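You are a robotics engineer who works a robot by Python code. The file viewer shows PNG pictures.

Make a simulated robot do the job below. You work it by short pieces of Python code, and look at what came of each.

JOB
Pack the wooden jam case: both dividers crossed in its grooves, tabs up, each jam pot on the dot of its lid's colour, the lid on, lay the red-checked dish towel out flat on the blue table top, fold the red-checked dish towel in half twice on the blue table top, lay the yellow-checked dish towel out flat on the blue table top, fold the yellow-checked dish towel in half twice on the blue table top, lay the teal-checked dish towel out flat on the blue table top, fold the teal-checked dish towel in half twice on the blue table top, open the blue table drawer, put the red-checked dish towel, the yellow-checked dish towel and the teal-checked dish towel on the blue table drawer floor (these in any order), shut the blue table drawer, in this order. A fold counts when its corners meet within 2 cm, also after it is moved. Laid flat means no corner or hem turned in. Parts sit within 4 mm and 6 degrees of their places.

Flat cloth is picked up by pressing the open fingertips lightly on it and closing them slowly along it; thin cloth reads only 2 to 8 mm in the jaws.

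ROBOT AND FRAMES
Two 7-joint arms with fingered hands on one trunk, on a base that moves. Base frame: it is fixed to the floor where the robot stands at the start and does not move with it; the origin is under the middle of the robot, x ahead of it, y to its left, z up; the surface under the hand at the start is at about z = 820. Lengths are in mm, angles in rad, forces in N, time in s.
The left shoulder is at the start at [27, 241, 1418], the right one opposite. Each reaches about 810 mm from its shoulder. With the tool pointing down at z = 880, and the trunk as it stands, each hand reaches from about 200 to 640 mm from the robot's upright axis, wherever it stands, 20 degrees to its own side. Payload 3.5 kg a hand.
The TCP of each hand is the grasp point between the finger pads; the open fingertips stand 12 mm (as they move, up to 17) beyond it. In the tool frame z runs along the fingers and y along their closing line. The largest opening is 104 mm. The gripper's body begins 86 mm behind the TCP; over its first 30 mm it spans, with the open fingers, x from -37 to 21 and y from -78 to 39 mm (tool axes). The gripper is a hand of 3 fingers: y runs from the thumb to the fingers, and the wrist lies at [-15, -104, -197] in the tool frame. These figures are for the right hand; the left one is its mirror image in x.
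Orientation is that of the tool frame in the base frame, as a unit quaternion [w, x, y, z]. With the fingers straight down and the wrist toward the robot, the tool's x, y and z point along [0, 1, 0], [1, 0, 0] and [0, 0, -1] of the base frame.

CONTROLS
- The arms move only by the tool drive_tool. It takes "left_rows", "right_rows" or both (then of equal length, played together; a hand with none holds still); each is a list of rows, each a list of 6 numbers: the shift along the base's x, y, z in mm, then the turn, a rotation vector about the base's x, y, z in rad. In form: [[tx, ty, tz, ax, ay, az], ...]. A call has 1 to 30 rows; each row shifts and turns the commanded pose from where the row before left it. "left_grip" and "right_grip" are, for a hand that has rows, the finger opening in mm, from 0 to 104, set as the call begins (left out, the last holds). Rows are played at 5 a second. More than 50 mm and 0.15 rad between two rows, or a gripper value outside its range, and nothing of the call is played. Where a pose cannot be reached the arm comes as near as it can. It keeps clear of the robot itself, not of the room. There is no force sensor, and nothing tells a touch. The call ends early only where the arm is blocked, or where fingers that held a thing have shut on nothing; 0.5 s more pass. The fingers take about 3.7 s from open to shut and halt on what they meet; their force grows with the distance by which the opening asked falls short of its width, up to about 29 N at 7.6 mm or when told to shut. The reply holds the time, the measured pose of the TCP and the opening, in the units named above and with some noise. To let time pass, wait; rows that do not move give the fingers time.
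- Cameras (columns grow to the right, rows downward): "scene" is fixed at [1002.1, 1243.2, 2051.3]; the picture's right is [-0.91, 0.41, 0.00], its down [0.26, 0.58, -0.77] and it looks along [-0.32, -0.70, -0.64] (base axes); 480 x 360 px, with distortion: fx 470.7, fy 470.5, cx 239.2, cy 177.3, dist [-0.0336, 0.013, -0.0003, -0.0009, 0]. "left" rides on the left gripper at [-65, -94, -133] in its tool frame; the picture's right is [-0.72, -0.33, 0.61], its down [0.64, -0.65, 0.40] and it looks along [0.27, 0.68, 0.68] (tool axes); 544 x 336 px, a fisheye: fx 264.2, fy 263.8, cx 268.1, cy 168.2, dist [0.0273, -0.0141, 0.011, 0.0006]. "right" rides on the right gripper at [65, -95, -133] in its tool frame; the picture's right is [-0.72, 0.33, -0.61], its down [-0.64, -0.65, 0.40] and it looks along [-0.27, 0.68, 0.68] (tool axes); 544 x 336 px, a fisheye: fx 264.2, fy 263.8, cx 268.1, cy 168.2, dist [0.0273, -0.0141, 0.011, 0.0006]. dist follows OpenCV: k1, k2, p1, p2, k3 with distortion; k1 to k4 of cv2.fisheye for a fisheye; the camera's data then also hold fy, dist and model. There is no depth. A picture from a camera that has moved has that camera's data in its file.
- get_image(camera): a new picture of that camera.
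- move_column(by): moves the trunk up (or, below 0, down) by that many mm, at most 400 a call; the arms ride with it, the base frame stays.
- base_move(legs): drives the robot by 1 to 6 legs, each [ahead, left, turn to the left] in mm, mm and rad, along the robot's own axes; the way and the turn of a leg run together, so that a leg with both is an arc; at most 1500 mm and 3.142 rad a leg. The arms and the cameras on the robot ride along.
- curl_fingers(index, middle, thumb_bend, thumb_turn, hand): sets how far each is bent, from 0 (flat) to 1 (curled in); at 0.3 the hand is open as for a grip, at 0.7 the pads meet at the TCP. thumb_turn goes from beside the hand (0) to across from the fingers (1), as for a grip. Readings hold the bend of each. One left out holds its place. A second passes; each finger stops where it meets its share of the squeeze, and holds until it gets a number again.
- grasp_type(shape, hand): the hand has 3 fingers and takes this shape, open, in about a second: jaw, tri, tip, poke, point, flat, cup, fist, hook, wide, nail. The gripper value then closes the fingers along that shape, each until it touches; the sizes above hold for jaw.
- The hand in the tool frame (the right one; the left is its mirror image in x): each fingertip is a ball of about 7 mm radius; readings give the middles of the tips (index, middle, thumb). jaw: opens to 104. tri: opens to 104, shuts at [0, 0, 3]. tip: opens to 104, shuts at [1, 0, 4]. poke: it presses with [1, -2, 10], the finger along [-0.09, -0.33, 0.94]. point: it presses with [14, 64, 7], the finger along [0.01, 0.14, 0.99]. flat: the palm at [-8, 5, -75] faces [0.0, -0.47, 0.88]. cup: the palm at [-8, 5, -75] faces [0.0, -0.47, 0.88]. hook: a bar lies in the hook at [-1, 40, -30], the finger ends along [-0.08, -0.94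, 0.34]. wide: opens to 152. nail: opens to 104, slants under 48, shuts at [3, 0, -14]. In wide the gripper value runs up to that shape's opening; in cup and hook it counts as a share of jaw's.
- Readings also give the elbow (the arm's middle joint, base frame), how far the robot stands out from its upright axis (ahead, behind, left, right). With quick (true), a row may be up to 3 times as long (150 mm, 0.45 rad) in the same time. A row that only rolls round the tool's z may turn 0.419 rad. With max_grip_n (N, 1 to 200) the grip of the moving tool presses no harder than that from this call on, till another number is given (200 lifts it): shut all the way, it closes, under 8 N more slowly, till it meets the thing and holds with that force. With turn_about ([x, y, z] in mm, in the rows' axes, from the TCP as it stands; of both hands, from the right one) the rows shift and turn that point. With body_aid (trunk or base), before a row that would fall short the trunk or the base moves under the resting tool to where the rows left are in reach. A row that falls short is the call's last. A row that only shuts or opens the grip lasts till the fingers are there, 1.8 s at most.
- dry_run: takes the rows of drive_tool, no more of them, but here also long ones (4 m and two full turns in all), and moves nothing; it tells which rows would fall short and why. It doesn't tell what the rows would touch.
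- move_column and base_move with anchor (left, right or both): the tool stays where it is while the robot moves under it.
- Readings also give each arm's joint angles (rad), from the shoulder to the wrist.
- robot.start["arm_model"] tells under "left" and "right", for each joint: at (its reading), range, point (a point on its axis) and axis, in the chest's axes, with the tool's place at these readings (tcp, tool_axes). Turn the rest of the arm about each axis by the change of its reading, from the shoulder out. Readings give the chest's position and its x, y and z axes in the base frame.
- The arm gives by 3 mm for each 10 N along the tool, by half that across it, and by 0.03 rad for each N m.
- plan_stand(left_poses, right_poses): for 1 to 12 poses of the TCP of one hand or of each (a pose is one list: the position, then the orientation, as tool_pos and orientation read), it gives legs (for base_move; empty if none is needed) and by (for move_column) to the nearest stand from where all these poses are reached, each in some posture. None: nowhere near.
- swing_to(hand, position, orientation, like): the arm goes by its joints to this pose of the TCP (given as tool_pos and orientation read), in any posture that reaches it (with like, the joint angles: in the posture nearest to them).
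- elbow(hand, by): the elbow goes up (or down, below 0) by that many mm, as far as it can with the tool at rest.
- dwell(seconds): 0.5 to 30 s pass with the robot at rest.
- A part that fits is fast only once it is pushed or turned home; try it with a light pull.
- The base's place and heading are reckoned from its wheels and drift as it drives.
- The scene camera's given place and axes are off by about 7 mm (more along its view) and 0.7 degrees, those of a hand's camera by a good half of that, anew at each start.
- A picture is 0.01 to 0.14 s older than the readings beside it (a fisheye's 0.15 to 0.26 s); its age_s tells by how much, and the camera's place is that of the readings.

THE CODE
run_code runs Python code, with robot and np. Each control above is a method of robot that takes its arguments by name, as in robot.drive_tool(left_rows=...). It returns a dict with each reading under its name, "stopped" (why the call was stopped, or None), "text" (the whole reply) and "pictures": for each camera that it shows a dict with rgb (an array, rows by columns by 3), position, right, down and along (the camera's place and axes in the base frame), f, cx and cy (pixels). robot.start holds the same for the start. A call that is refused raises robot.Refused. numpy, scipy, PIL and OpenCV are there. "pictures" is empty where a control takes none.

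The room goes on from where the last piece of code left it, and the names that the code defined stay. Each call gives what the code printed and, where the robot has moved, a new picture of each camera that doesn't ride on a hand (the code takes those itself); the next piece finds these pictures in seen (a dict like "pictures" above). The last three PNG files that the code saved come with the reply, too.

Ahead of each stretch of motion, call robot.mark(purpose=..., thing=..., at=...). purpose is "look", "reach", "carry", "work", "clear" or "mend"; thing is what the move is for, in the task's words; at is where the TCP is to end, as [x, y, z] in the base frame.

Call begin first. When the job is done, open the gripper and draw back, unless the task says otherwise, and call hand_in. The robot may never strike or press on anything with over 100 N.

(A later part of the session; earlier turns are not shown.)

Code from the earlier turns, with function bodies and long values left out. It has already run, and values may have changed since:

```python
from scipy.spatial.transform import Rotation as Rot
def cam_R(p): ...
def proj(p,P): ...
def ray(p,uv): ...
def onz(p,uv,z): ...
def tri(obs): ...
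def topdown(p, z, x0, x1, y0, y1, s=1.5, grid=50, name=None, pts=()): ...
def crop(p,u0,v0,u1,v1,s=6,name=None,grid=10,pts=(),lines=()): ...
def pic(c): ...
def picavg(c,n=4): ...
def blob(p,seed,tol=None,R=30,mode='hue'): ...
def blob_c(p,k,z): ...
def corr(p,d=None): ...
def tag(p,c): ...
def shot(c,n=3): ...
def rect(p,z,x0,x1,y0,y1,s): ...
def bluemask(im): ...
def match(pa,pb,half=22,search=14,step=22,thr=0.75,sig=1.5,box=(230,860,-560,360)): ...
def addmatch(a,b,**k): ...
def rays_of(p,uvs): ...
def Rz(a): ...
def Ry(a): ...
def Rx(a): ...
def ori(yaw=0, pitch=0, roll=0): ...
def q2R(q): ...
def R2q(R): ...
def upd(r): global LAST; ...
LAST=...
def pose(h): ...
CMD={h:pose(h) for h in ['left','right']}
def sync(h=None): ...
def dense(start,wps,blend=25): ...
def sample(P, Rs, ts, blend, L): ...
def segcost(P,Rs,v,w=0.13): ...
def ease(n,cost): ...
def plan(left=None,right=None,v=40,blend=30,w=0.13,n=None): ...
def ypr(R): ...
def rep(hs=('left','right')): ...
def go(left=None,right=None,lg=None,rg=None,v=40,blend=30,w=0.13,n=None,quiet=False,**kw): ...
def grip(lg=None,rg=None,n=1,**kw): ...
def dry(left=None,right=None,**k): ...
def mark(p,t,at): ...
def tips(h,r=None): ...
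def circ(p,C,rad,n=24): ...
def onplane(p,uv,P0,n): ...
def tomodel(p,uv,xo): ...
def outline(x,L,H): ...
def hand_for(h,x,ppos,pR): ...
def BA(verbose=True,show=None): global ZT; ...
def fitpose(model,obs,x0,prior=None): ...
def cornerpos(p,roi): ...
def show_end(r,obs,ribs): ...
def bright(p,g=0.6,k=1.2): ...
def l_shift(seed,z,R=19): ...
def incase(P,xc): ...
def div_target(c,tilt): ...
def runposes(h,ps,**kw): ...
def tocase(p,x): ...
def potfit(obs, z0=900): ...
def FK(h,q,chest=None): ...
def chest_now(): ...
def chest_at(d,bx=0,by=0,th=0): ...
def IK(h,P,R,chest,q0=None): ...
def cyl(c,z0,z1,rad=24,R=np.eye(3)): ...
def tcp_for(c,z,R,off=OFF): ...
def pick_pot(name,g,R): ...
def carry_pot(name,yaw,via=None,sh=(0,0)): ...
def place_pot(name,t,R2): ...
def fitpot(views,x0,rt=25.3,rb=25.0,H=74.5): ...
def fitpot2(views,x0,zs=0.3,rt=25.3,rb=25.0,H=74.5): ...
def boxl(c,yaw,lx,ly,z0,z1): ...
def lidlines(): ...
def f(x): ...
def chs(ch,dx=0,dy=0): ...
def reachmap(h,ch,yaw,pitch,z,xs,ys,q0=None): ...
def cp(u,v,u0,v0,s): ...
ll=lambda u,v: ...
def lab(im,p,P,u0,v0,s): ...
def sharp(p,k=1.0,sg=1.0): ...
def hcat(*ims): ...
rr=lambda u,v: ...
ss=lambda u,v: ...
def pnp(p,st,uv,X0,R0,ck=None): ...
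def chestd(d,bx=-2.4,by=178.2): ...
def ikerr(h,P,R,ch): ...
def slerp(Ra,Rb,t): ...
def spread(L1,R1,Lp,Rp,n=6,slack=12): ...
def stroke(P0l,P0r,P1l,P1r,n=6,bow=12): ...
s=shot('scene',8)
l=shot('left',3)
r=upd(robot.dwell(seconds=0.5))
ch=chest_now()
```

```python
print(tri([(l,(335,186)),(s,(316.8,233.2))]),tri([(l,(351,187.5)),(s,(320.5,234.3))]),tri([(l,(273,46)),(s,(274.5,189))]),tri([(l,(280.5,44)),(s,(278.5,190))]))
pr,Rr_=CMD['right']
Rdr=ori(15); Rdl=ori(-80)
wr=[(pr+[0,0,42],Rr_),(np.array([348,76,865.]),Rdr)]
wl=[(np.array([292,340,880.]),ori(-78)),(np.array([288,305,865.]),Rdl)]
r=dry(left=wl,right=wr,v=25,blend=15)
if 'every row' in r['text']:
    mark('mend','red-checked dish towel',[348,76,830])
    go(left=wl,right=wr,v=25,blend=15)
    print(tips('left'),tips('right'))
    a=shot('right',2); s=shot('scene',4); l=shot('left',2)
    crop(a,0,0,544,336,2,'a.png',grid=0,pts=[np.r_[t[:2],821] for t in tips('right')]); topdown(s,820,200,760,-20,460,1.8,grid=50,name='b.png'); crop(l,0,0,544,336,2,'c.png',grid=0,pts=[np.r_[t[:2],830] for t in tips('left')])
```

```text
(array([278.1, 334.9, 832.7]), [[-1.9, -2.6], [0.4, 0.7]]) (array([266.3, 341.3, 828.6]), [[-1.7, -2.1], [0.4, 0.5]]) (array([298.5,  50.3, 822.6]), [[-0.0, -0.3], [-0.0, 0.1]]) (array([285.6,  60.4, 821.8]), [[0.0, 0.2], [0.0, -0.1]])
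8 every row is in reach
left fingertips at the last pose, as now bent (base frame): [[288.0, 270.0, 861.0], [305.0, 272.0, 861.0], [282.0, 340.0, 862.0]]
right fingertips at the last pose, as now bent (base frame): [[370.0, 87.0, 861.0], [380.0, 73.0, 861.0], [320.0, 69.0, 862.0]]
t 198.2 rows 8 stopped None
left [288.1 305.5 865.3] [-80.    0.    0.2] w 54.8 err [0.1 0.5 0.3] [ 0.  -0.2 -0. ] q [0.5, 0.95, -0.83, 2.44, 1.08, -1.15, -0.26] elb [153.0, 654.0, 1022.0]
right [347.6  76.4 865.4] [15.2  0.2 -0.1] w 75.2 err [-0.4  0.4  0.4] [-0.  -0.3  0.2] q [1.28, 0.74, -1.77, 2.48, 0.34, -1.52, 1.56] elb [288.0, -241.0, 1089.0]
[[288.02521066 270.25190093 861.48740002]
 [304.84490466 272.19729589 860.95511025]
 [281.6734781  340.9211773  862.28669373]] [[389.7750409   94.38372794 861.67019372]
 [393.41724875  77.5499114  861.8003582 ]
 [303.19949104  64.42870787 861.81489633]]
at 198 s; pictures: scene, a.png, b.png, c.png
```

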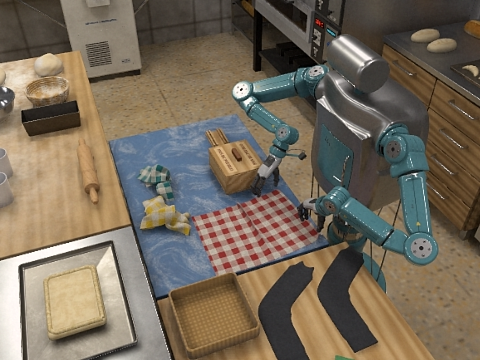

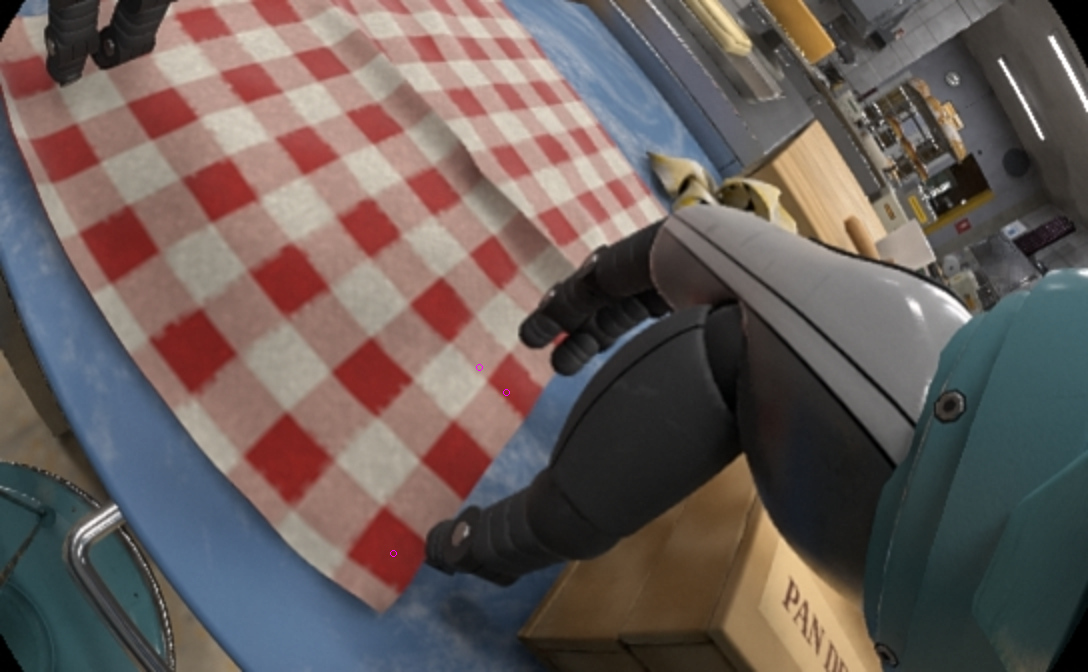

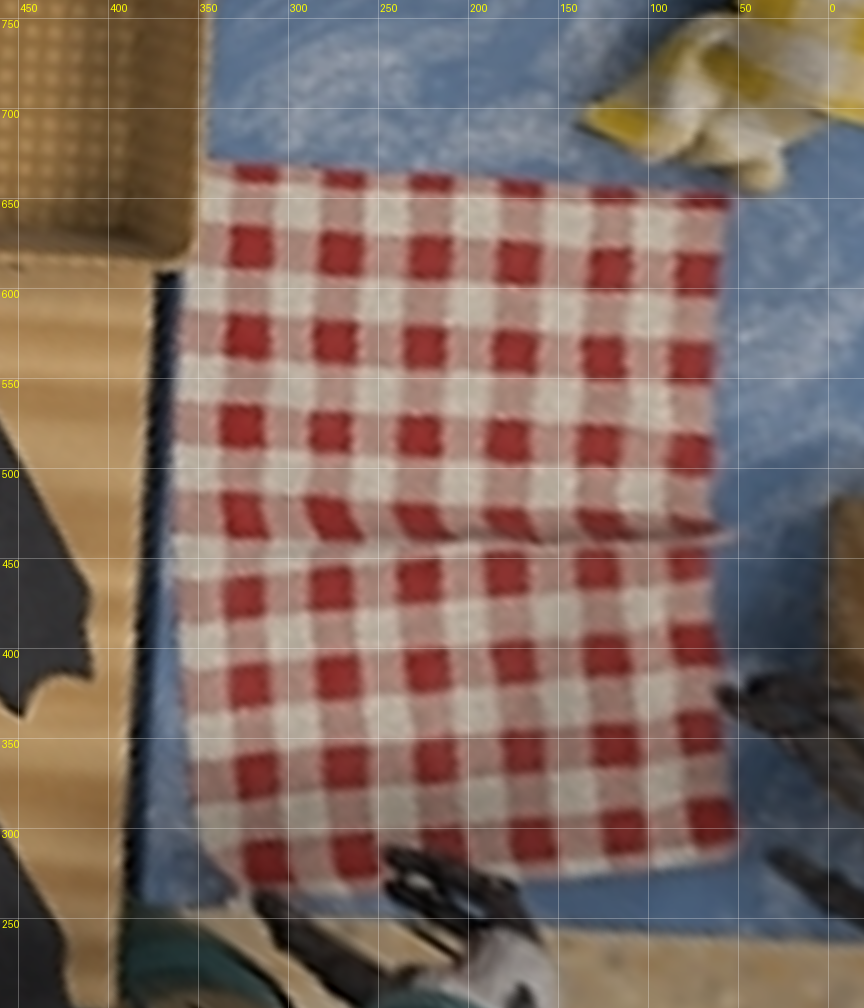

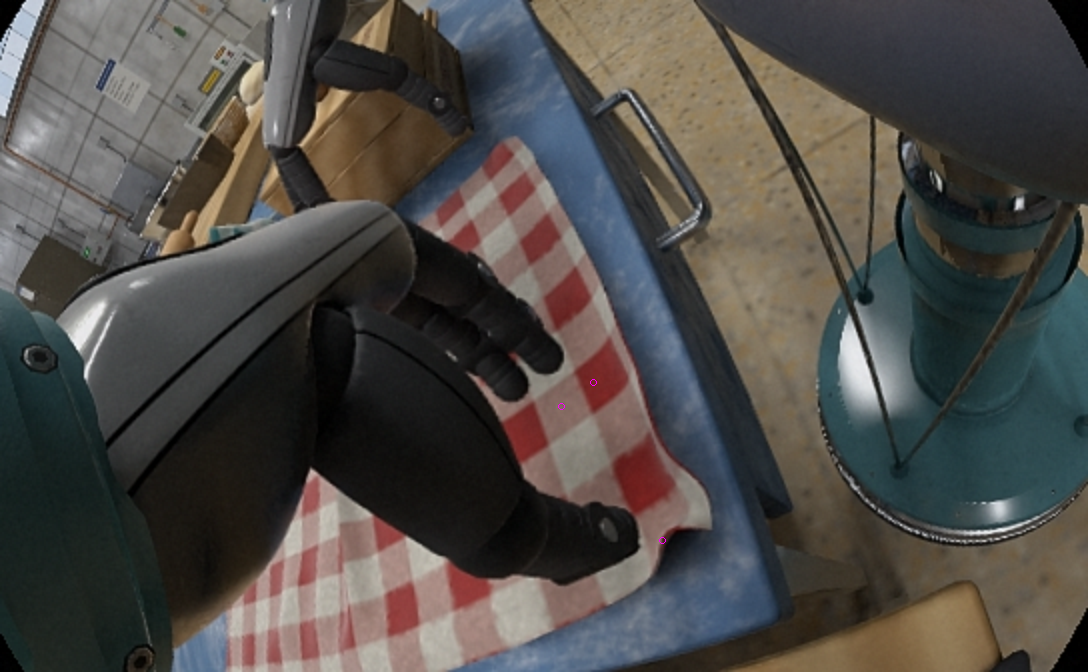

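```python
Pl=np.array([289,297,829.8]); Pr=np.array([348,76,829.8])
Tl=Pl+[-14,24,0]; Tr=Pr+[-42,23,0]
ts=(.08,.25,.48,.72,.9,1)
wl=[(Pl+[0,0,z],Rdl) for z in (28,16,6,1.5,0)]+[(Pl+(Tl-Pl)*t,Rz(-6*t)@Rdl) for t in ts]
wr=[(Pr+[0,0,z],Rdr) for z in (28,16,6,1.5,0)]+[(Pr+(Tr-Pr)*t,Rz(-6*t)@Rdr) for t in ts]
def rows_of(h,ps):
    ps=[CMD[h]]+list(ps)
    return [[float(x) for x in np.r_[b[0]-a[0],Rot.from_matrix(b[1]@a[1].T).as_rotvec()]] for a,b in zip(ps[:-1],ps[1:])]
def run2(wl,wr,test=True,**kw):
    A={}
    if wl: A['left_rows']=rows_of('left',wl)
    if wr: A['right_rows']=rows_of('right',wr)
    if test:
        t=robot.dry_run(**A)['text']
        if 'every row' not in t: print('NOT RUN',t); return None
    r=upd(robot.drive_tool(**A,**kw))
    if wl: CMD['left']=wl[-1]
    if wr: CMD['right']=wr[-1]
    print('t',r['t'],r['stopped']); rep([h for h,w in (('left',wl),('right',wr)) if w])
    if r['stopped']: sync()
    return r
mark('mend','red-checked dish towel',Tr)
run2(wl,wr)
a=shot('right',2); s=shot('scene',4); l=shot('left',2)
crop(a,0,0,544,336,2,'a.png',grid=0); topdown(s,820,200,760,-20,460,1.8,grid=50,name='b.png'); crop(l,0,0,544,336,2,'c.png',grid=0)
```

```text
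t 200.9 None
left [275.5 320.2 832.3] [-86.    0.4   0.2] w 55.2 err [ 0.5 -0.8  2.5] [-0.3 -0.2  0. ] q [0.44, 1.02, -0.87, 2.37, 1.13, -1.03, -0.47] elb [136.0, 665.0, 1031.0]
right [307.   99.1 832.2] [ 8.8  0.3 -0.2] w 77.3 err [1.  0.1 2.4] [-0.1 -0.3 -0.2] q [1.12, 0.56, -1.84, 2.45, 0.16, -1.74, 1.73] elb [289.0, -198.0, 1039.0]
at 201 s; pictures: scene, a.png, b.png, c.png
```

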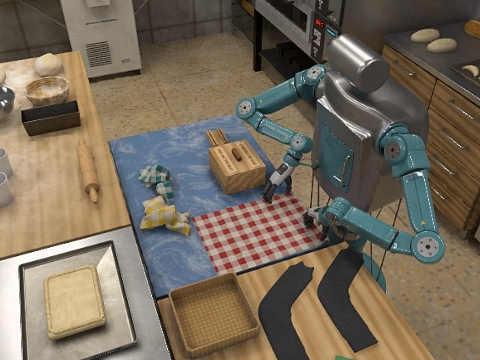

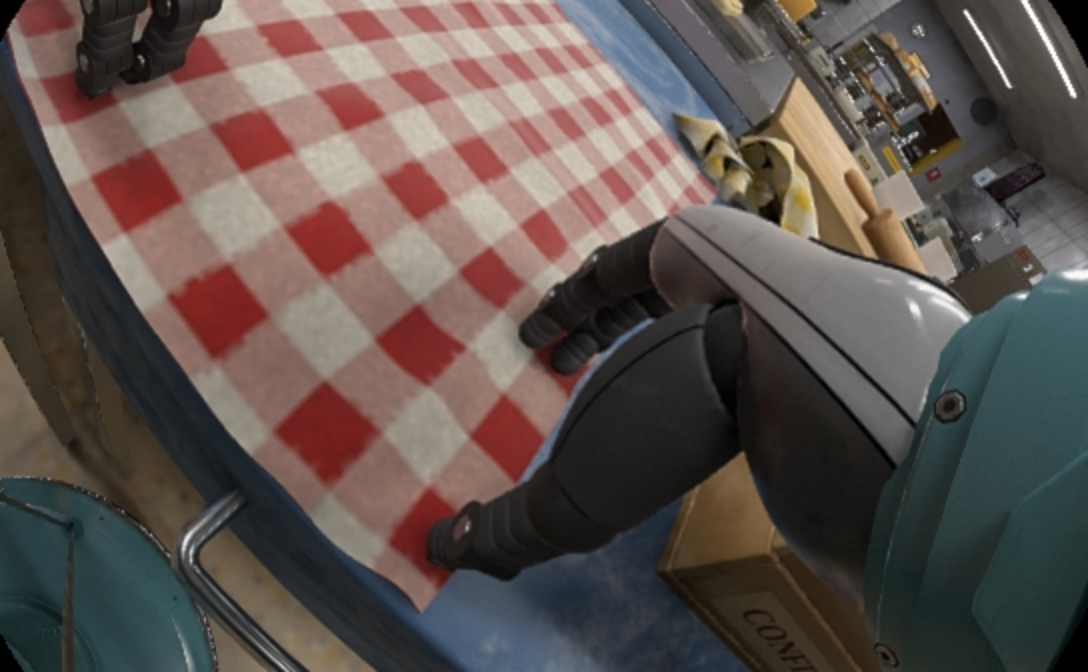

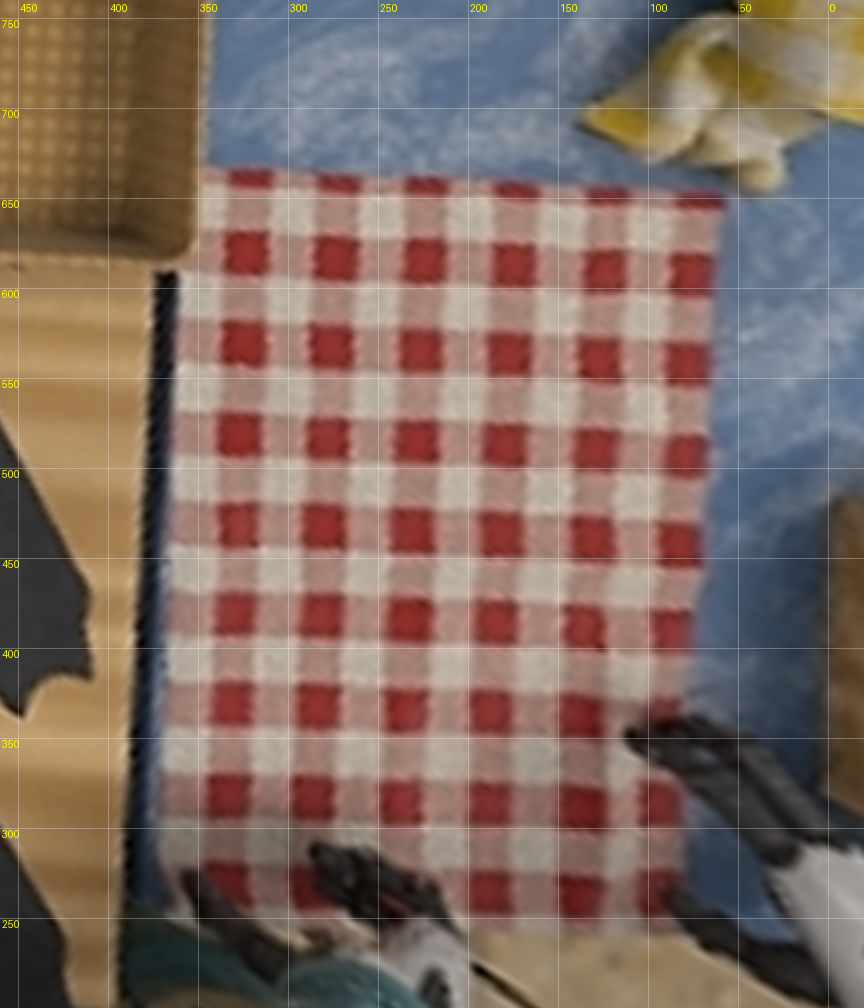

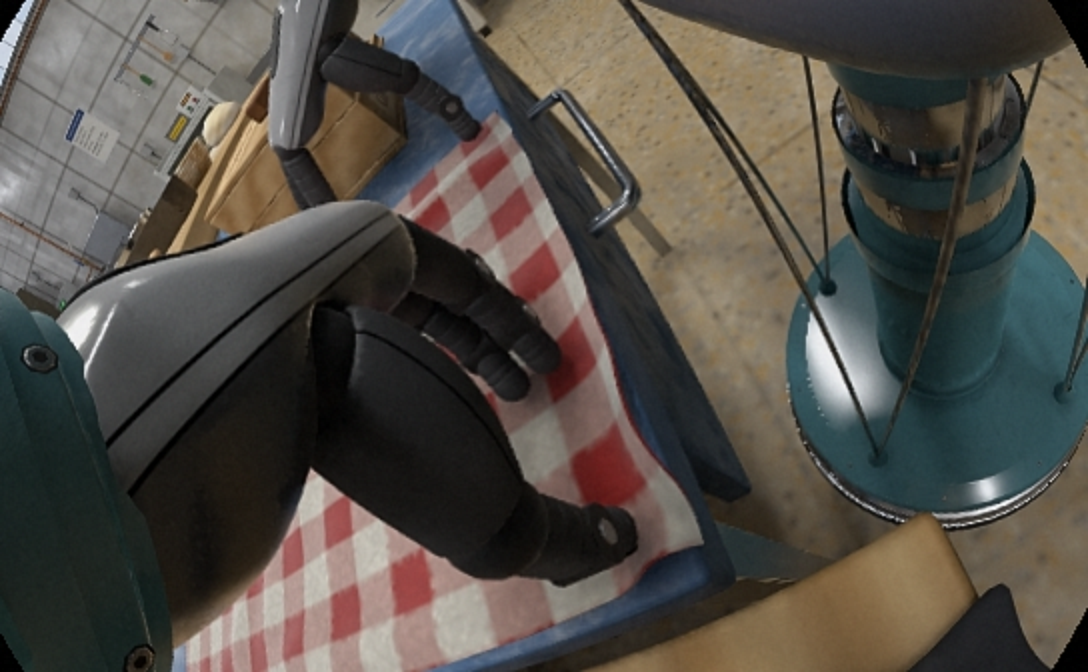

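```python
pl,Rl_=CMD['left']; pr,Rr_=CMD['right']
mark('clear','red-checked dish towel',pr+[20,0,70])
go(left=[(pl+[0,0,25],Rl_),(pl+[25,0,70],Rz(6)@Rl_)],right=[(pr+[0,0,25],Rr_),(pr+[25,0,70],Rr_)],v=25,blend=10)
a=shot('right',3); s=shot('scene',6); l=shot('left',3)
crop(a,0,0,544,336,2,'a.png',grid=0); topdown(s,820,200,760,-20,460,1.8,grid=50,name='b.png'); crop(l,220,30,420,300,4,'c.png',grid=0)
```

```text
t 201.6 rows 5 stopped None
left [274.6 320.5 839.4] [-86.    0.3  -0. ] w 57.3 err [-25.4  -0.5 -60.4] [-0.3 -0.  -6. ] q [0.45, 1.02, -0.87, 2.39, 1.14, -1.05, -0.46] elb [138.0, 667.0, 1033.0]
right [305.7  98.8 834.3] [ 8.9 -0.1 -0.2] w 73.5 err [-25.3  -0.2 -65.5] [-0.2  0.1 -0.1] q [1.12, 0.57, -1.84, 2.46, 0.18, -1.74, 1.72] elb [289.0, -198.0, 1039.0]
at 202 s; pictures: scene, a.png, b.png, c.png
```

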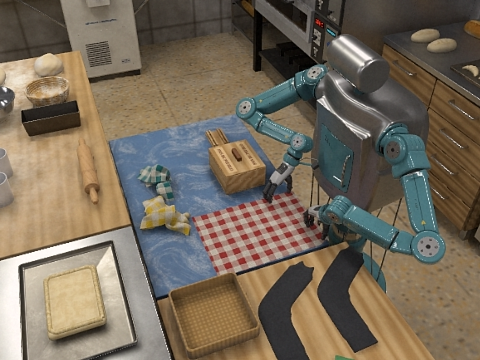

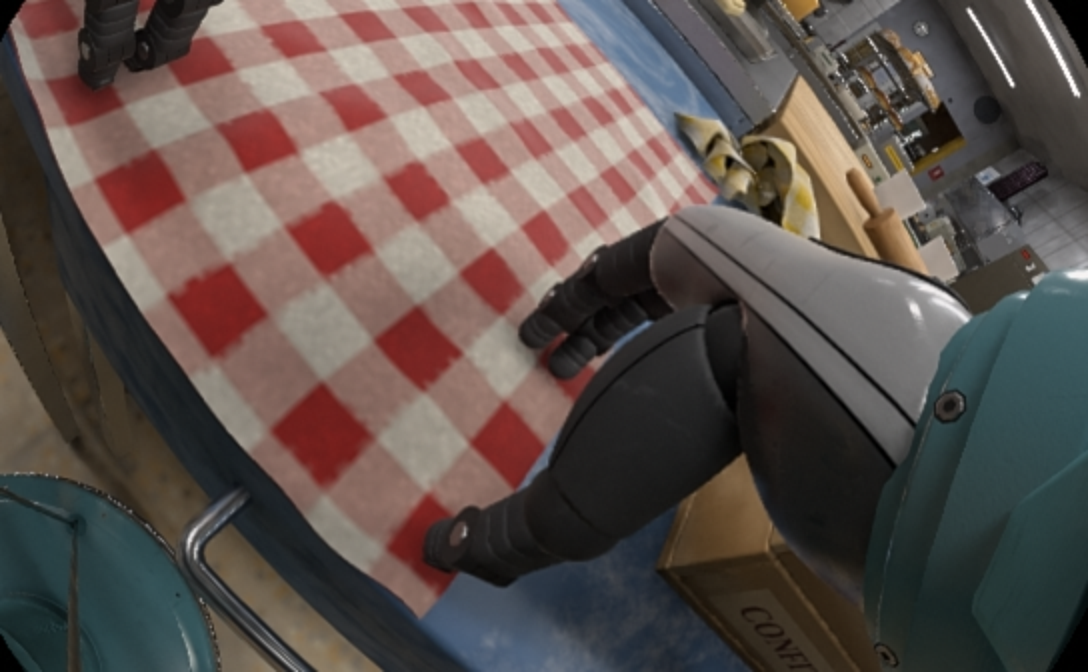

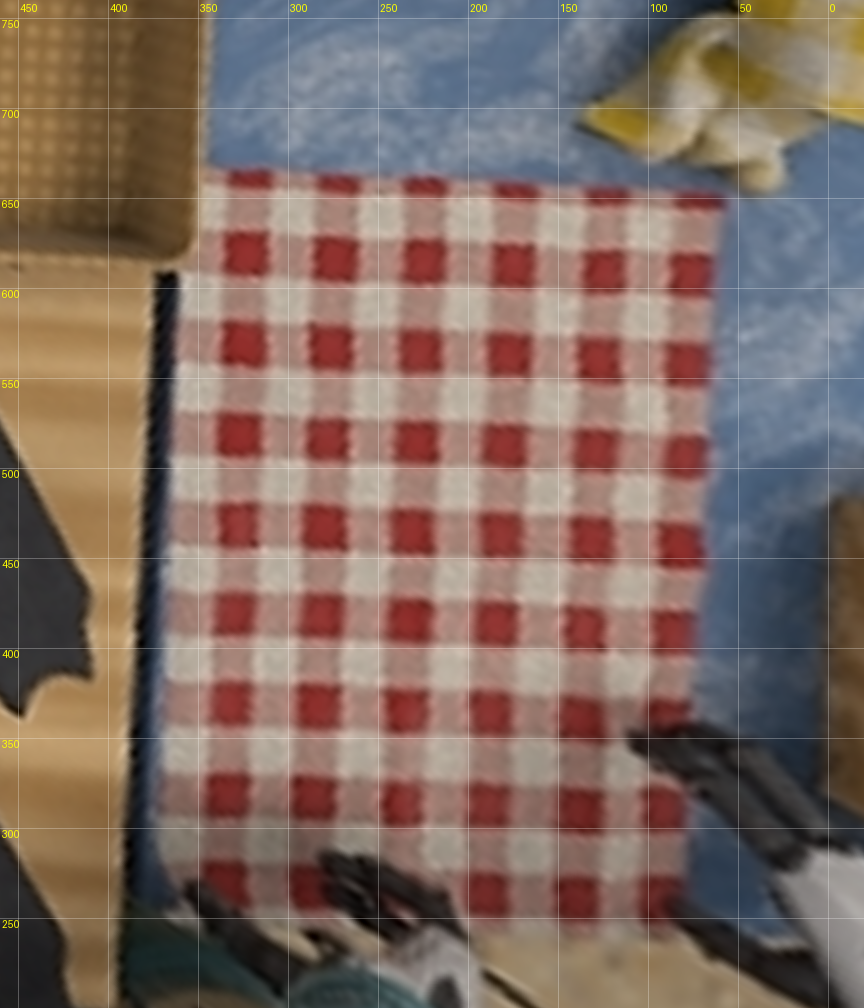

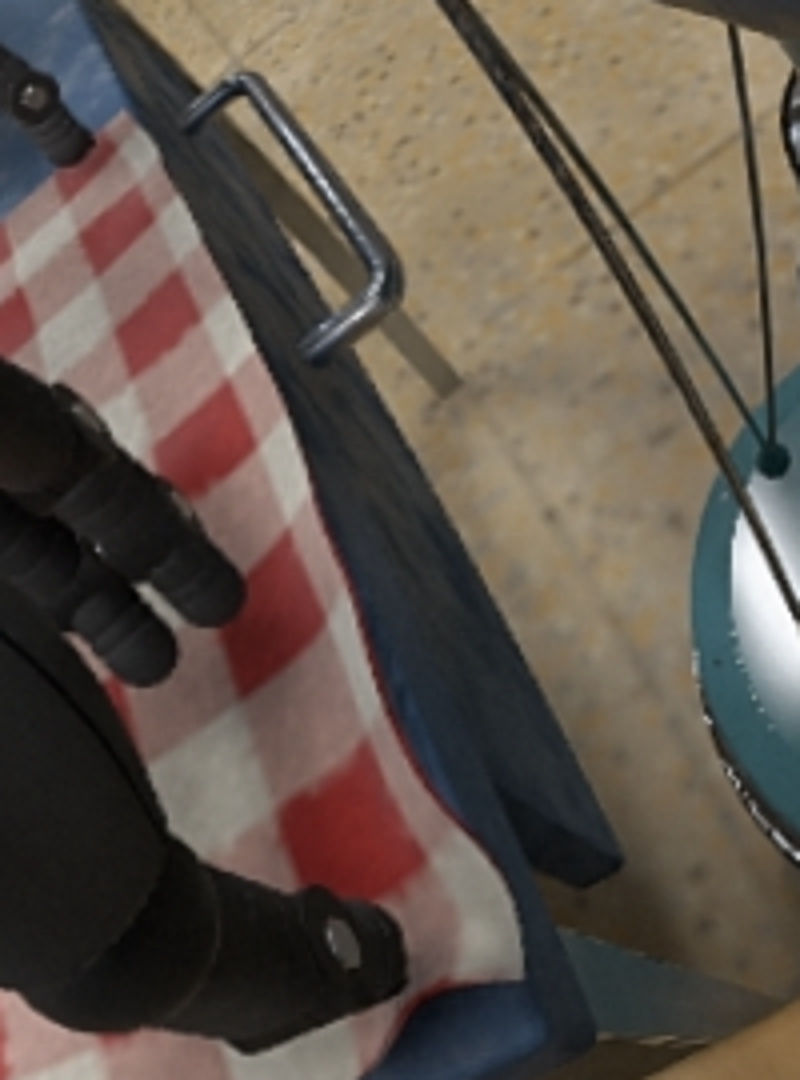

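```python
print(LAST['text'])
```

```text
t: 201.6
left_tool_pos: [274.6, 320.5, 839.4]
left_orientation: [0.003, 0.999, 0.035, 0.0]
left_gripper_width: 57.3
left_shape: jaw
left_bend: [0.48, 0.49, 0.47, 0.99]
left_fingertips: [[-5.4, 35.0, 4.3], [10.4, 35.1, 4.5], [-0.9, -36.9, 2.7]]
left_joint angles: [0.452, 1.023, -0.866, 2.388, 1.141, -1.049, -0.456]
left_elbow: [138.0, 667.0, 1033.0]
right_tool_pos: [305.7, 98.8, 834.3]
right_orientation: [0.001, 0.65, 0.76, -0.002]
right_gripper_width: 73.5
right_shape: jaw
right_bend: [0.41, 0.42, 0.42, 0.99]
right_fingertips: [[6.3, 45.4, 3.9], [-11.7, 43.0, 3.0], [-0.2, -47.0, 2.4]]
right_joint angles: [1.121, 0.567, -1.838, 2.461, 0.178, -1.742, 1.723]
right_elbow: [289.0, -198.0, 1039.0]
right hand out of reach, approached as far as the arm can: row 1 (row 1: the arm would meet the robot's body; short by 5.0 mm and 0.0 rad)
left joints allow a turn about the tool's z of: [3.491, -0.349]
right joints allow a turn about the tool's z of: [0.0, 0.0]
trunk travel left (down, up): [-291.0, 463.0]
robot x, y, heading: [-2.4, 178.7, 0.004]
stands out: [380.0, 240.0, 560.0, 440.0]
chest position: [47.4, 179.8, 1197.2]
chest axes: [[0.9909, 0.0043, -0.1345], [-0.0043, 1.0, 0.0], [0.1345, 0.0005, 0.9909]]
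at 202 s; pictures: none, as the robot has not moved
```

```python
sync()
_go_old=go
def go(left=None,right=None,lg=None,rg=None,v=40,blend=30,w=0.13,n=None,quiet=False,test=True,**kw):
    rows,end=plan(left,right,v,blend,w,n)
    N=len(next(iter(rows.values())))
    if test:
        t=robot.dry_run(**{h+'_rows':rows[h][:30] for h in rows})['text']
        if 'every row' not in t: raise RuntimeError('NOT RUN: '+t)
    bad=False
    for i in range(0,N,30):
        a={h+'_rows':rows[h][i:i+30] for h in rows}
        if lg is not None and i==0: a['left_grip']=lg
        if rg is not None and i==0: a['right_grip']=rg
        r=upd(robot.drive_tool(**a,**kw))
        bad=bool(r['stopped']) or 'out of reach' in r['text']
        if bad: break
    for h in end: CMD[h]=end[h]
    if not quiet or bad: print('t',r['t'],'rows',N,'stopped',r['stopped']); rep(list(rows))
    if bad:
        print([x for x in r['text'].split('\n') if 'reach' in x or 'stop' in x])
        for h in end: sync(h)
        raise RuntimeError('move ended early')
    return r
pl,Rl_=CMD['left']; pr,Rr_=CMD['right']
for cand in ([(pr+[3,0,20],ori(12,-5,0)),(pr+[35,5,65],ori(15,-5,0))],[(pr+[6,0,20],ori(12,-8,0)),(pr+[45,5,65],ori(15,-8,0))]):
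    dry(right=cand,v=25,blend=10)
```

```text
5 every row is in reach
right fingertips at the last pose, as now bent (base frame): [[382.0, 121.0, 892.0], [385.0, 104.0, 892.0], [296.0, 92.0, 900.0]]
5 every row is in reach
right fingertips at the last pose, as now bent (base frame): [[392.0, 121.0, 890.0], [394.0, 104.0, 890.0], [306.0, 92.0, 903.0]]
at 202 s; pictures: scene
```

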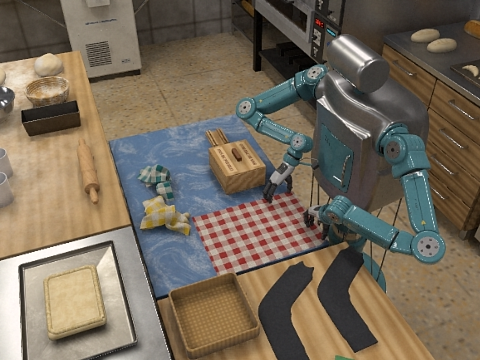

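```python
mark('clear','red-checked dish towel',pr+[35,5,65])
go(left=[(pl+[0,0,20],Rl_),(pl+[35,5,65],Rz(8)@Rl_)],right=[(pr+[3,0,20],ori(12,-5,0)),(pr+[35,5,65],ori(15,-5,0))],v=25,blend=10)
a=shot('right',3); s=shot('scene',6); l=shot('left',3)
crop(a,0,0,544,336,2,'a.png',grid=0); topdown(s,820,200,760,-20,460,1.8,grid=50,name='b.png'); crop(l,220,30,420,300,4,'c.png',grid=0)
```

```text
t 203.1 rows 5 stopped None
left [310.2 326.3 904.6] [-78.2  -0.    0. ] w 55.9 err [0.6 0.8 0.2] [ 0.3  0.1 -0.2] q [0.61, 1.02, -0.75, 2.44, 1.25, -1.18, -0.25] elb [163.0, 668.0, 1050.0]
right [340.9 104.4 899.7] [15.  -4.8  0.1] w 74.1 err [0.2 0.6 0.4] [ 0.1 -0.2  0. ] q [1.31, 0.61, -1.61, 2.47, 0.6, -1.65, 1.54] elb [313.0, -208.0, 1093.0]
at 203 s; pictures: scene, a.png, b.png, c.png
```

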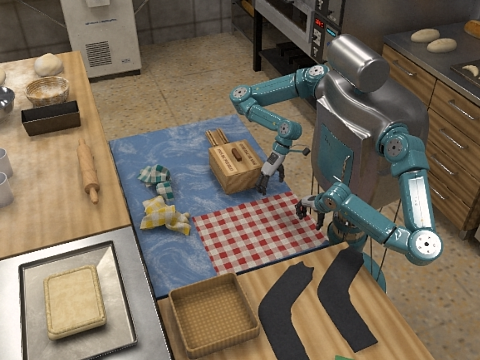

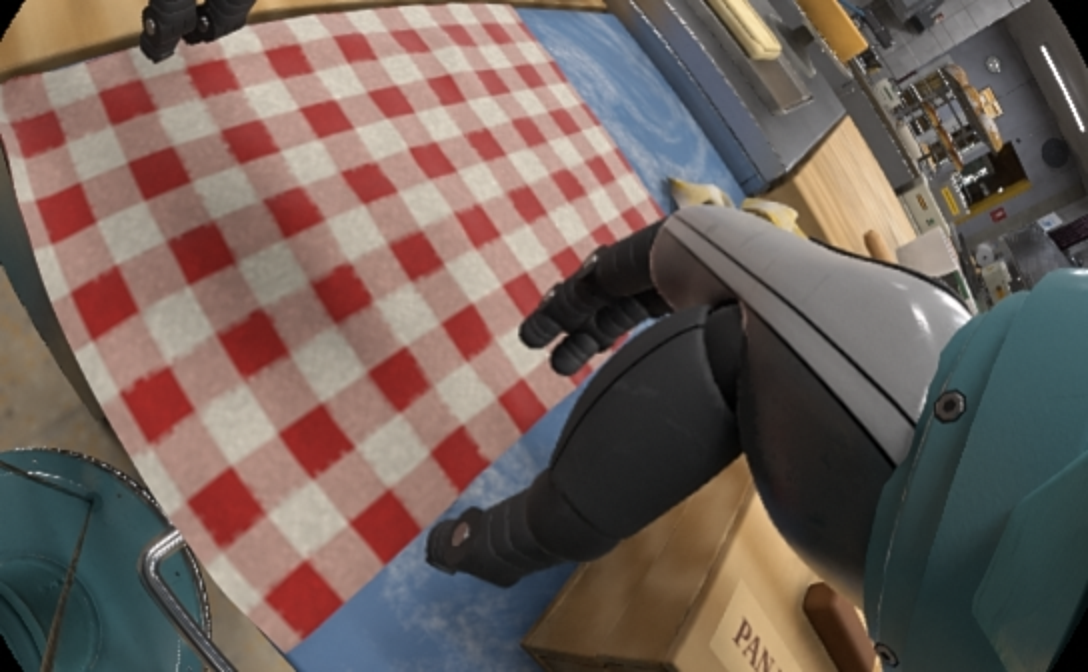

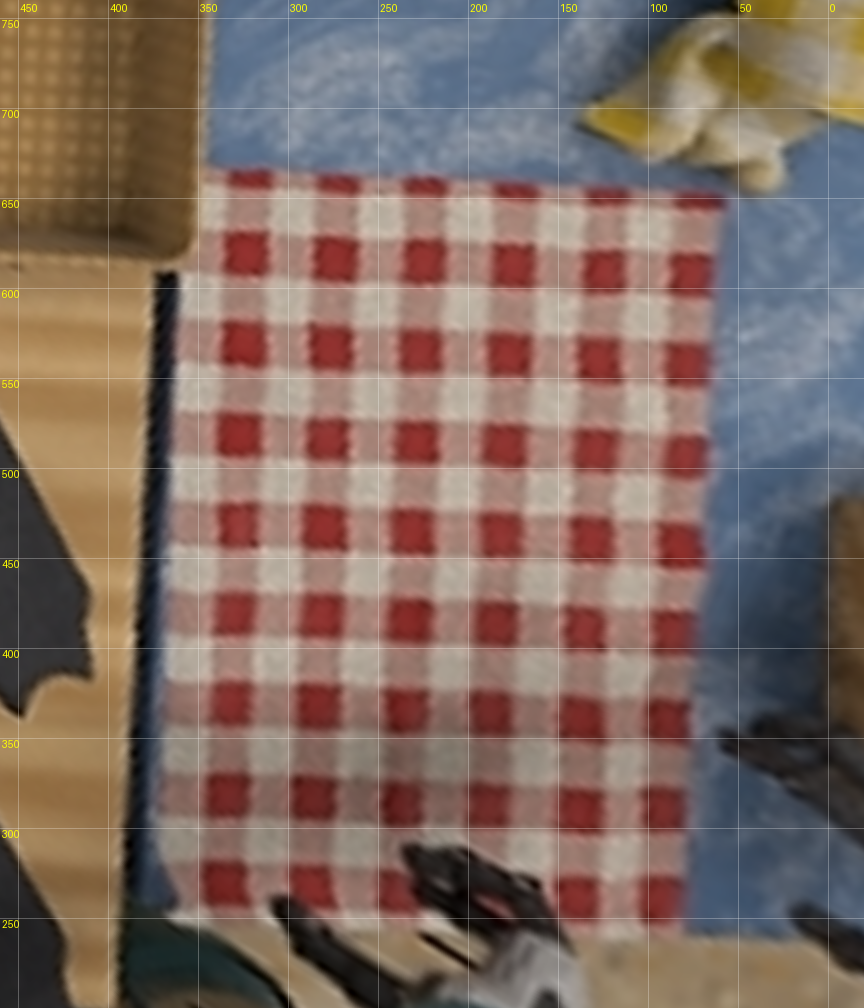

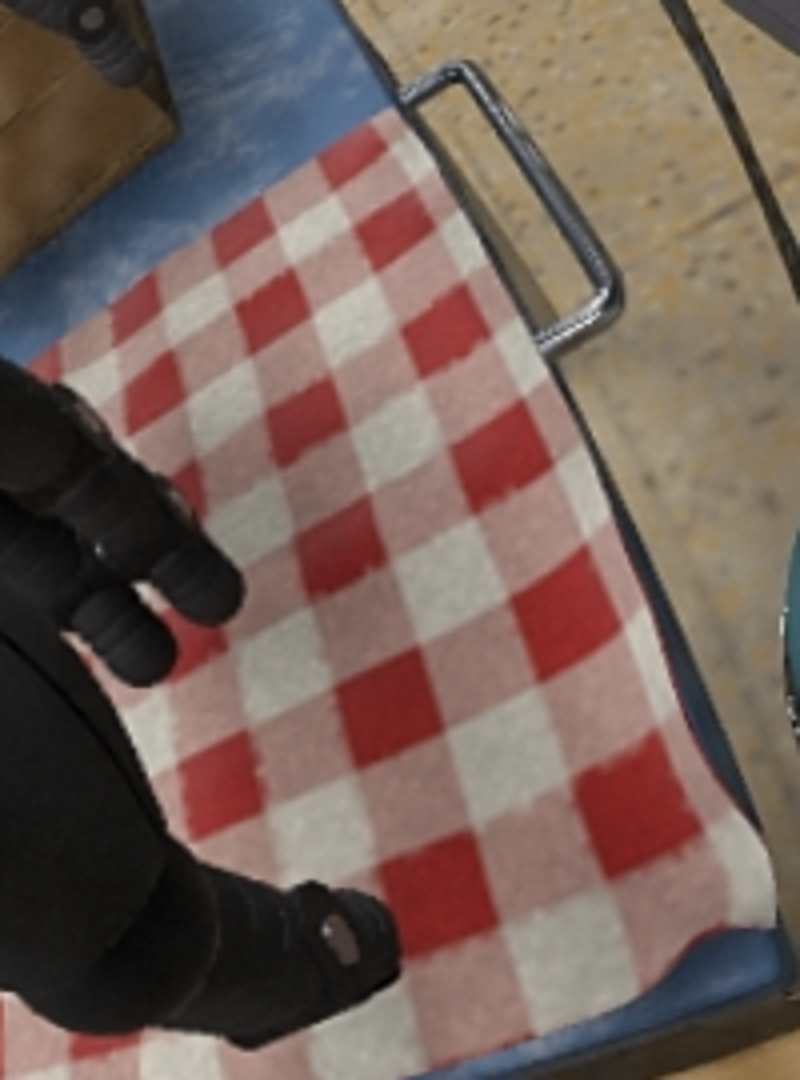

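```python
s=shot('scene',16)
i1=crop(sharp(bright(s,.8,1.1)),308,226,338,252,18,grid=5); i2=crop(sharp(bright(l,.8,1.1)),370,225,425,290,8,grid=10); hcat(i1,i2).save('a.png')
crop(sharp(bright(a,.8,1.1)),0,15,70,100,10,'b.png',grid=10)
```

```text
at 203 s; pictures: a.png, b.png
```

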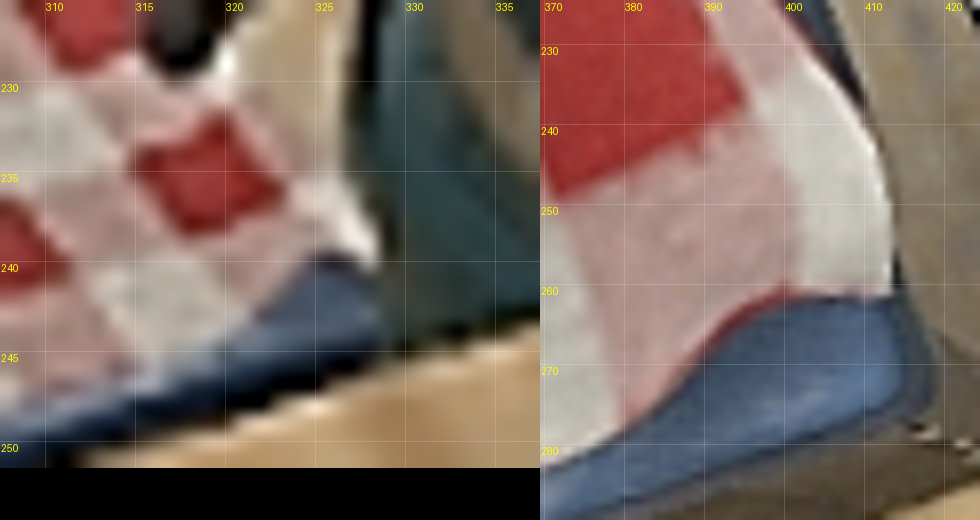

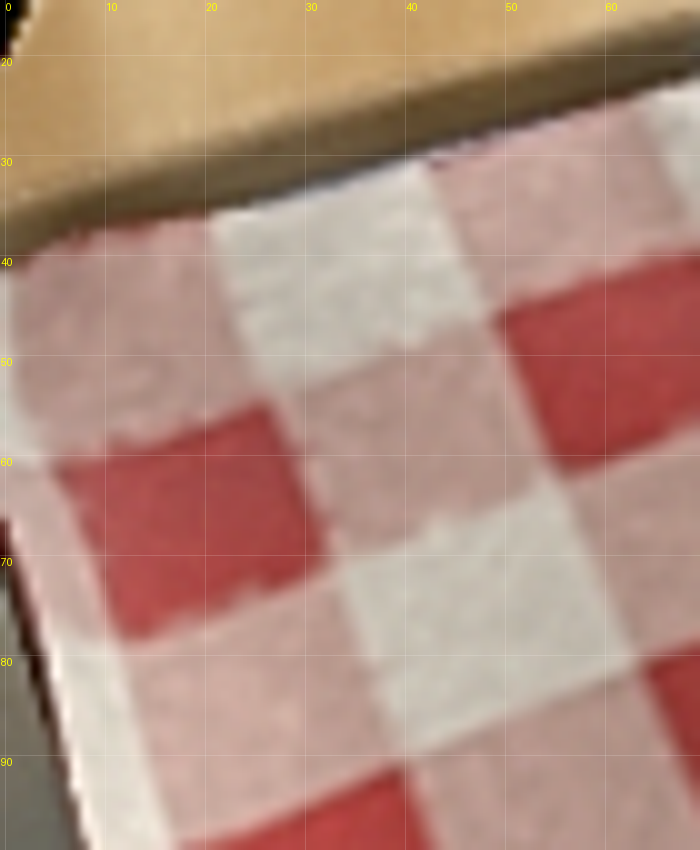

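```python
print('crest',tri([(l,(401,261.3)),(a,(1,41.5))]),'p1',tri([(l,(379,278.5)),(a,(20.5,36))]),'p2',tri([(l,(395.5,237.5)),(a,(4.7,61.3))]),'p3',tri([(l,(371.3,249.5)),(a,(26.5,54.3))]))
print('corner NL',tri([(l,(413.3,261.5)),(s,(328.5,240.5))]))
print('NR',onz(a,(150.5,319.5),820),onz(l,(220+392/4,30+108/4),820),'FL',onz(a,(257,2),820))
```

```text
crest (array([261.8, 368. , 830.4]), [[0.6, -0.3], [0.4, -0.2]]) p1 (array([283.4, 372.4, 824.1]), [[0.8, -0.4], [0.6, -0.3]]) p2 (array([259.5, 347.4, 823.7]), [[0.7, -0.3], [0.5, -0.3]]) p3 (array([282.3, 347.1, 821.6]), [[0.3, -0.2], [0.3, -0.2]])
corner NL (array([254. , 371.8, 824.1]), [[0.7, 0.4], [-0.2, -0.1]])
NR [248.04899161  82.19187782 820.        ] [241.48322214  84.98224594 820.        ] FL [676.43376793 357.8436676  820.        ]
at 203 s; pictures: none, as the robot has not moved
```

```python
Rf0=ori(-3)
wl=[(np.array([640,337,872.]),Rf0)]; wr=[(np.array([626,78,872.]),Rf0)]
mark('reach','red-checked dish towel',[640,337,830])
go(left=[(np.array([560,335,905.]),ori(-15))]+wl,right=[(np.array([560,85,905.]),ori(3))]+wr,v=42,lg=34,rg=34)
a=shot('right',3); l=shot('left',3)
i1=crop(sharp(bright(l,.8,1.1)),240,150,380,310,4,grid=10,pts=[np.r_[t[:2],821] for t in tips('left')]); i2=crop(sharp(bright(a,.8,1.1)),160,150,300,310,4,grid=10,pts=[np.r_[t[:2],821] for t in tips('right')]); hcat(i1,i2).save('a.png')
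hcat(topdown(l,820,540,720,230,400,3.2,grid=20,pts=tips('left')),topdown(a,820,540,720,20,190,3.2,grid=20,pts=tips('right'))).save('b.png')
```

```text
t 206.0 rows 12 stopped None
left [640.7 337.3 872.4] [-3.2 -0.4 -0.3] w 34.2 err [0.7 0.3 0.4] [-0.2  0.4 -0.2] q [1.0, 0.33, -0.78, 1.32, 0.45, -1.26, 0.57] elb [302.0, 501.0, 1024.0]
right [625.8  78.1 872.6] [-2.8  0.2  0.3] w 34.4 err [-0.2  0.1  0.6] [ 0.3 -0.2  0.2] q [1.38, 0.39, -1.49, 1.36, 0.7, -1.16, 1.19] elb [344.0, -148.0, 1106.0]
at 206 s; pictures: scene, a.png, b.png
```

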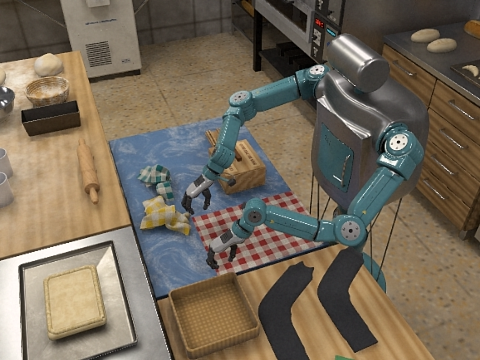

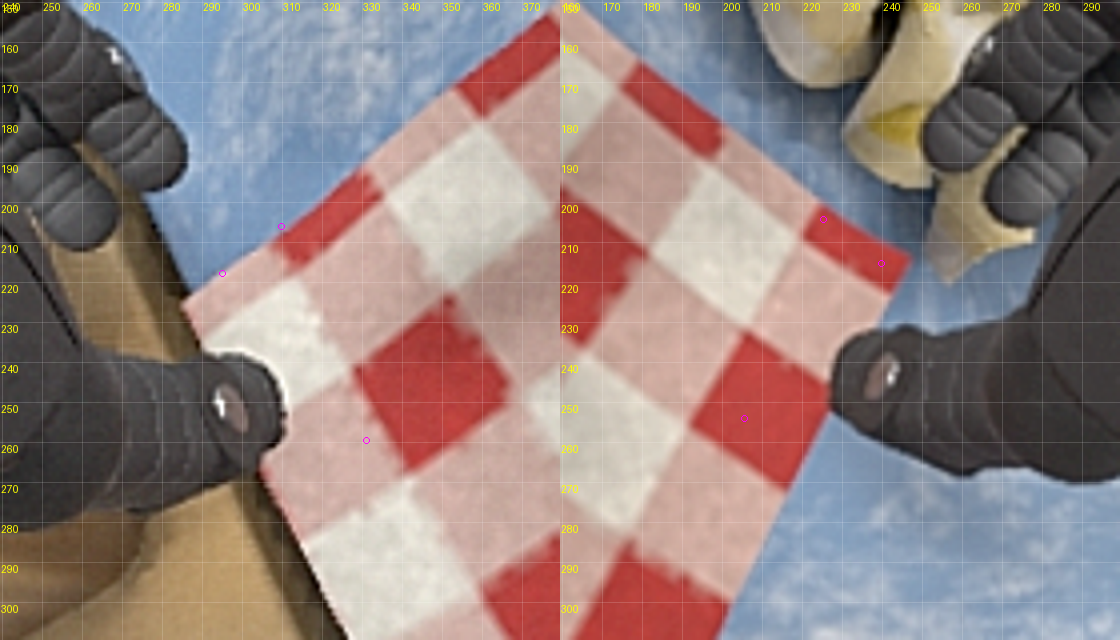

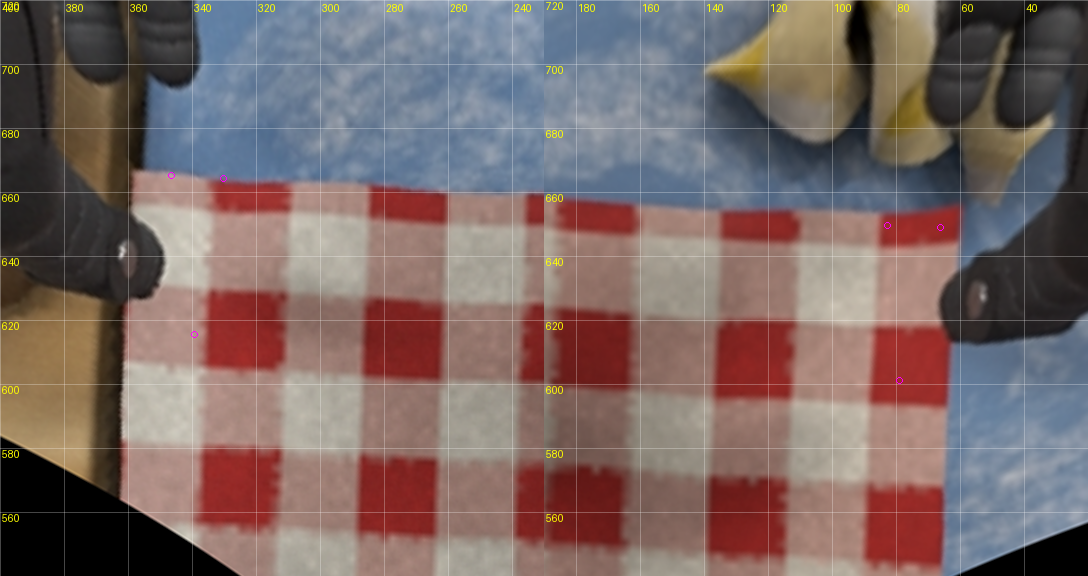

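```python
Pl=np.array([636,338,830.]); Pr=np.array([626,79,830.])
run2([(Pl+[0,0,z],Rf0) for z in (34,20,8,2,0)],[(Pr+[0,0,z],Rf0) for z in (34,20,8,2,0)])
mark('work','red-checked dish towel',Pl)
grip(lg=0,rg=0,n=3,max_grip_n=12)
print(LAST['left_fingertips'],LAST['right_fingertips'])
a=shot('right',1); l=shot('left',1); s=shot('scene',4)
hcat(crop(sharp(bright(l,.8,1.1)),220,130,400,320,3,grid=0),crop(sharp(bright(a,.8,1.1)),140,130,320,320,3,grid=0)).save('a.png')
topdown(s,820,200,760,-20,460,1.8,grid=50,name='b.png')
```

```text
t 207.1 None
left [637.2 338.6 832.8] [-3.3 -0.1 -0.2] w 34.2 err [1.2 0.6 2.8] [-0.2  0.1 -0.3] q [0.95, 0.32, -0.79, 1.27, 0.41, -1.17, 0.57] elb [292.0, 498.0, 1009.0]
right [625.9  79.7 832.3] [-2.8  0.2  0.4] w 34.6 err [-0.1  0.7  2.3] [ 0.4 -0.3  0.2] q [1.33, 0.36, -1.54, 1.28, 0.65, -1.08, 1.22] elb [341.0, -138.0, 1090.0]
t 209.8 stopped None [('left', 0.0, [637.2, 338.4, 833.1]), ('right', 0.0, [625.4, 80.3, 832.9])]
[[-7.2, 1.5, 4.0], [11.1, -0.2, 4.4], [-1.8, -11.0, 3.5]] [[8.6, 1.7, 4.7], [-11.4, 0.7, 3.8], [-0.7, -8.2, 4.2]]
at 210 s; pictures: scene, a.png, b.png
```

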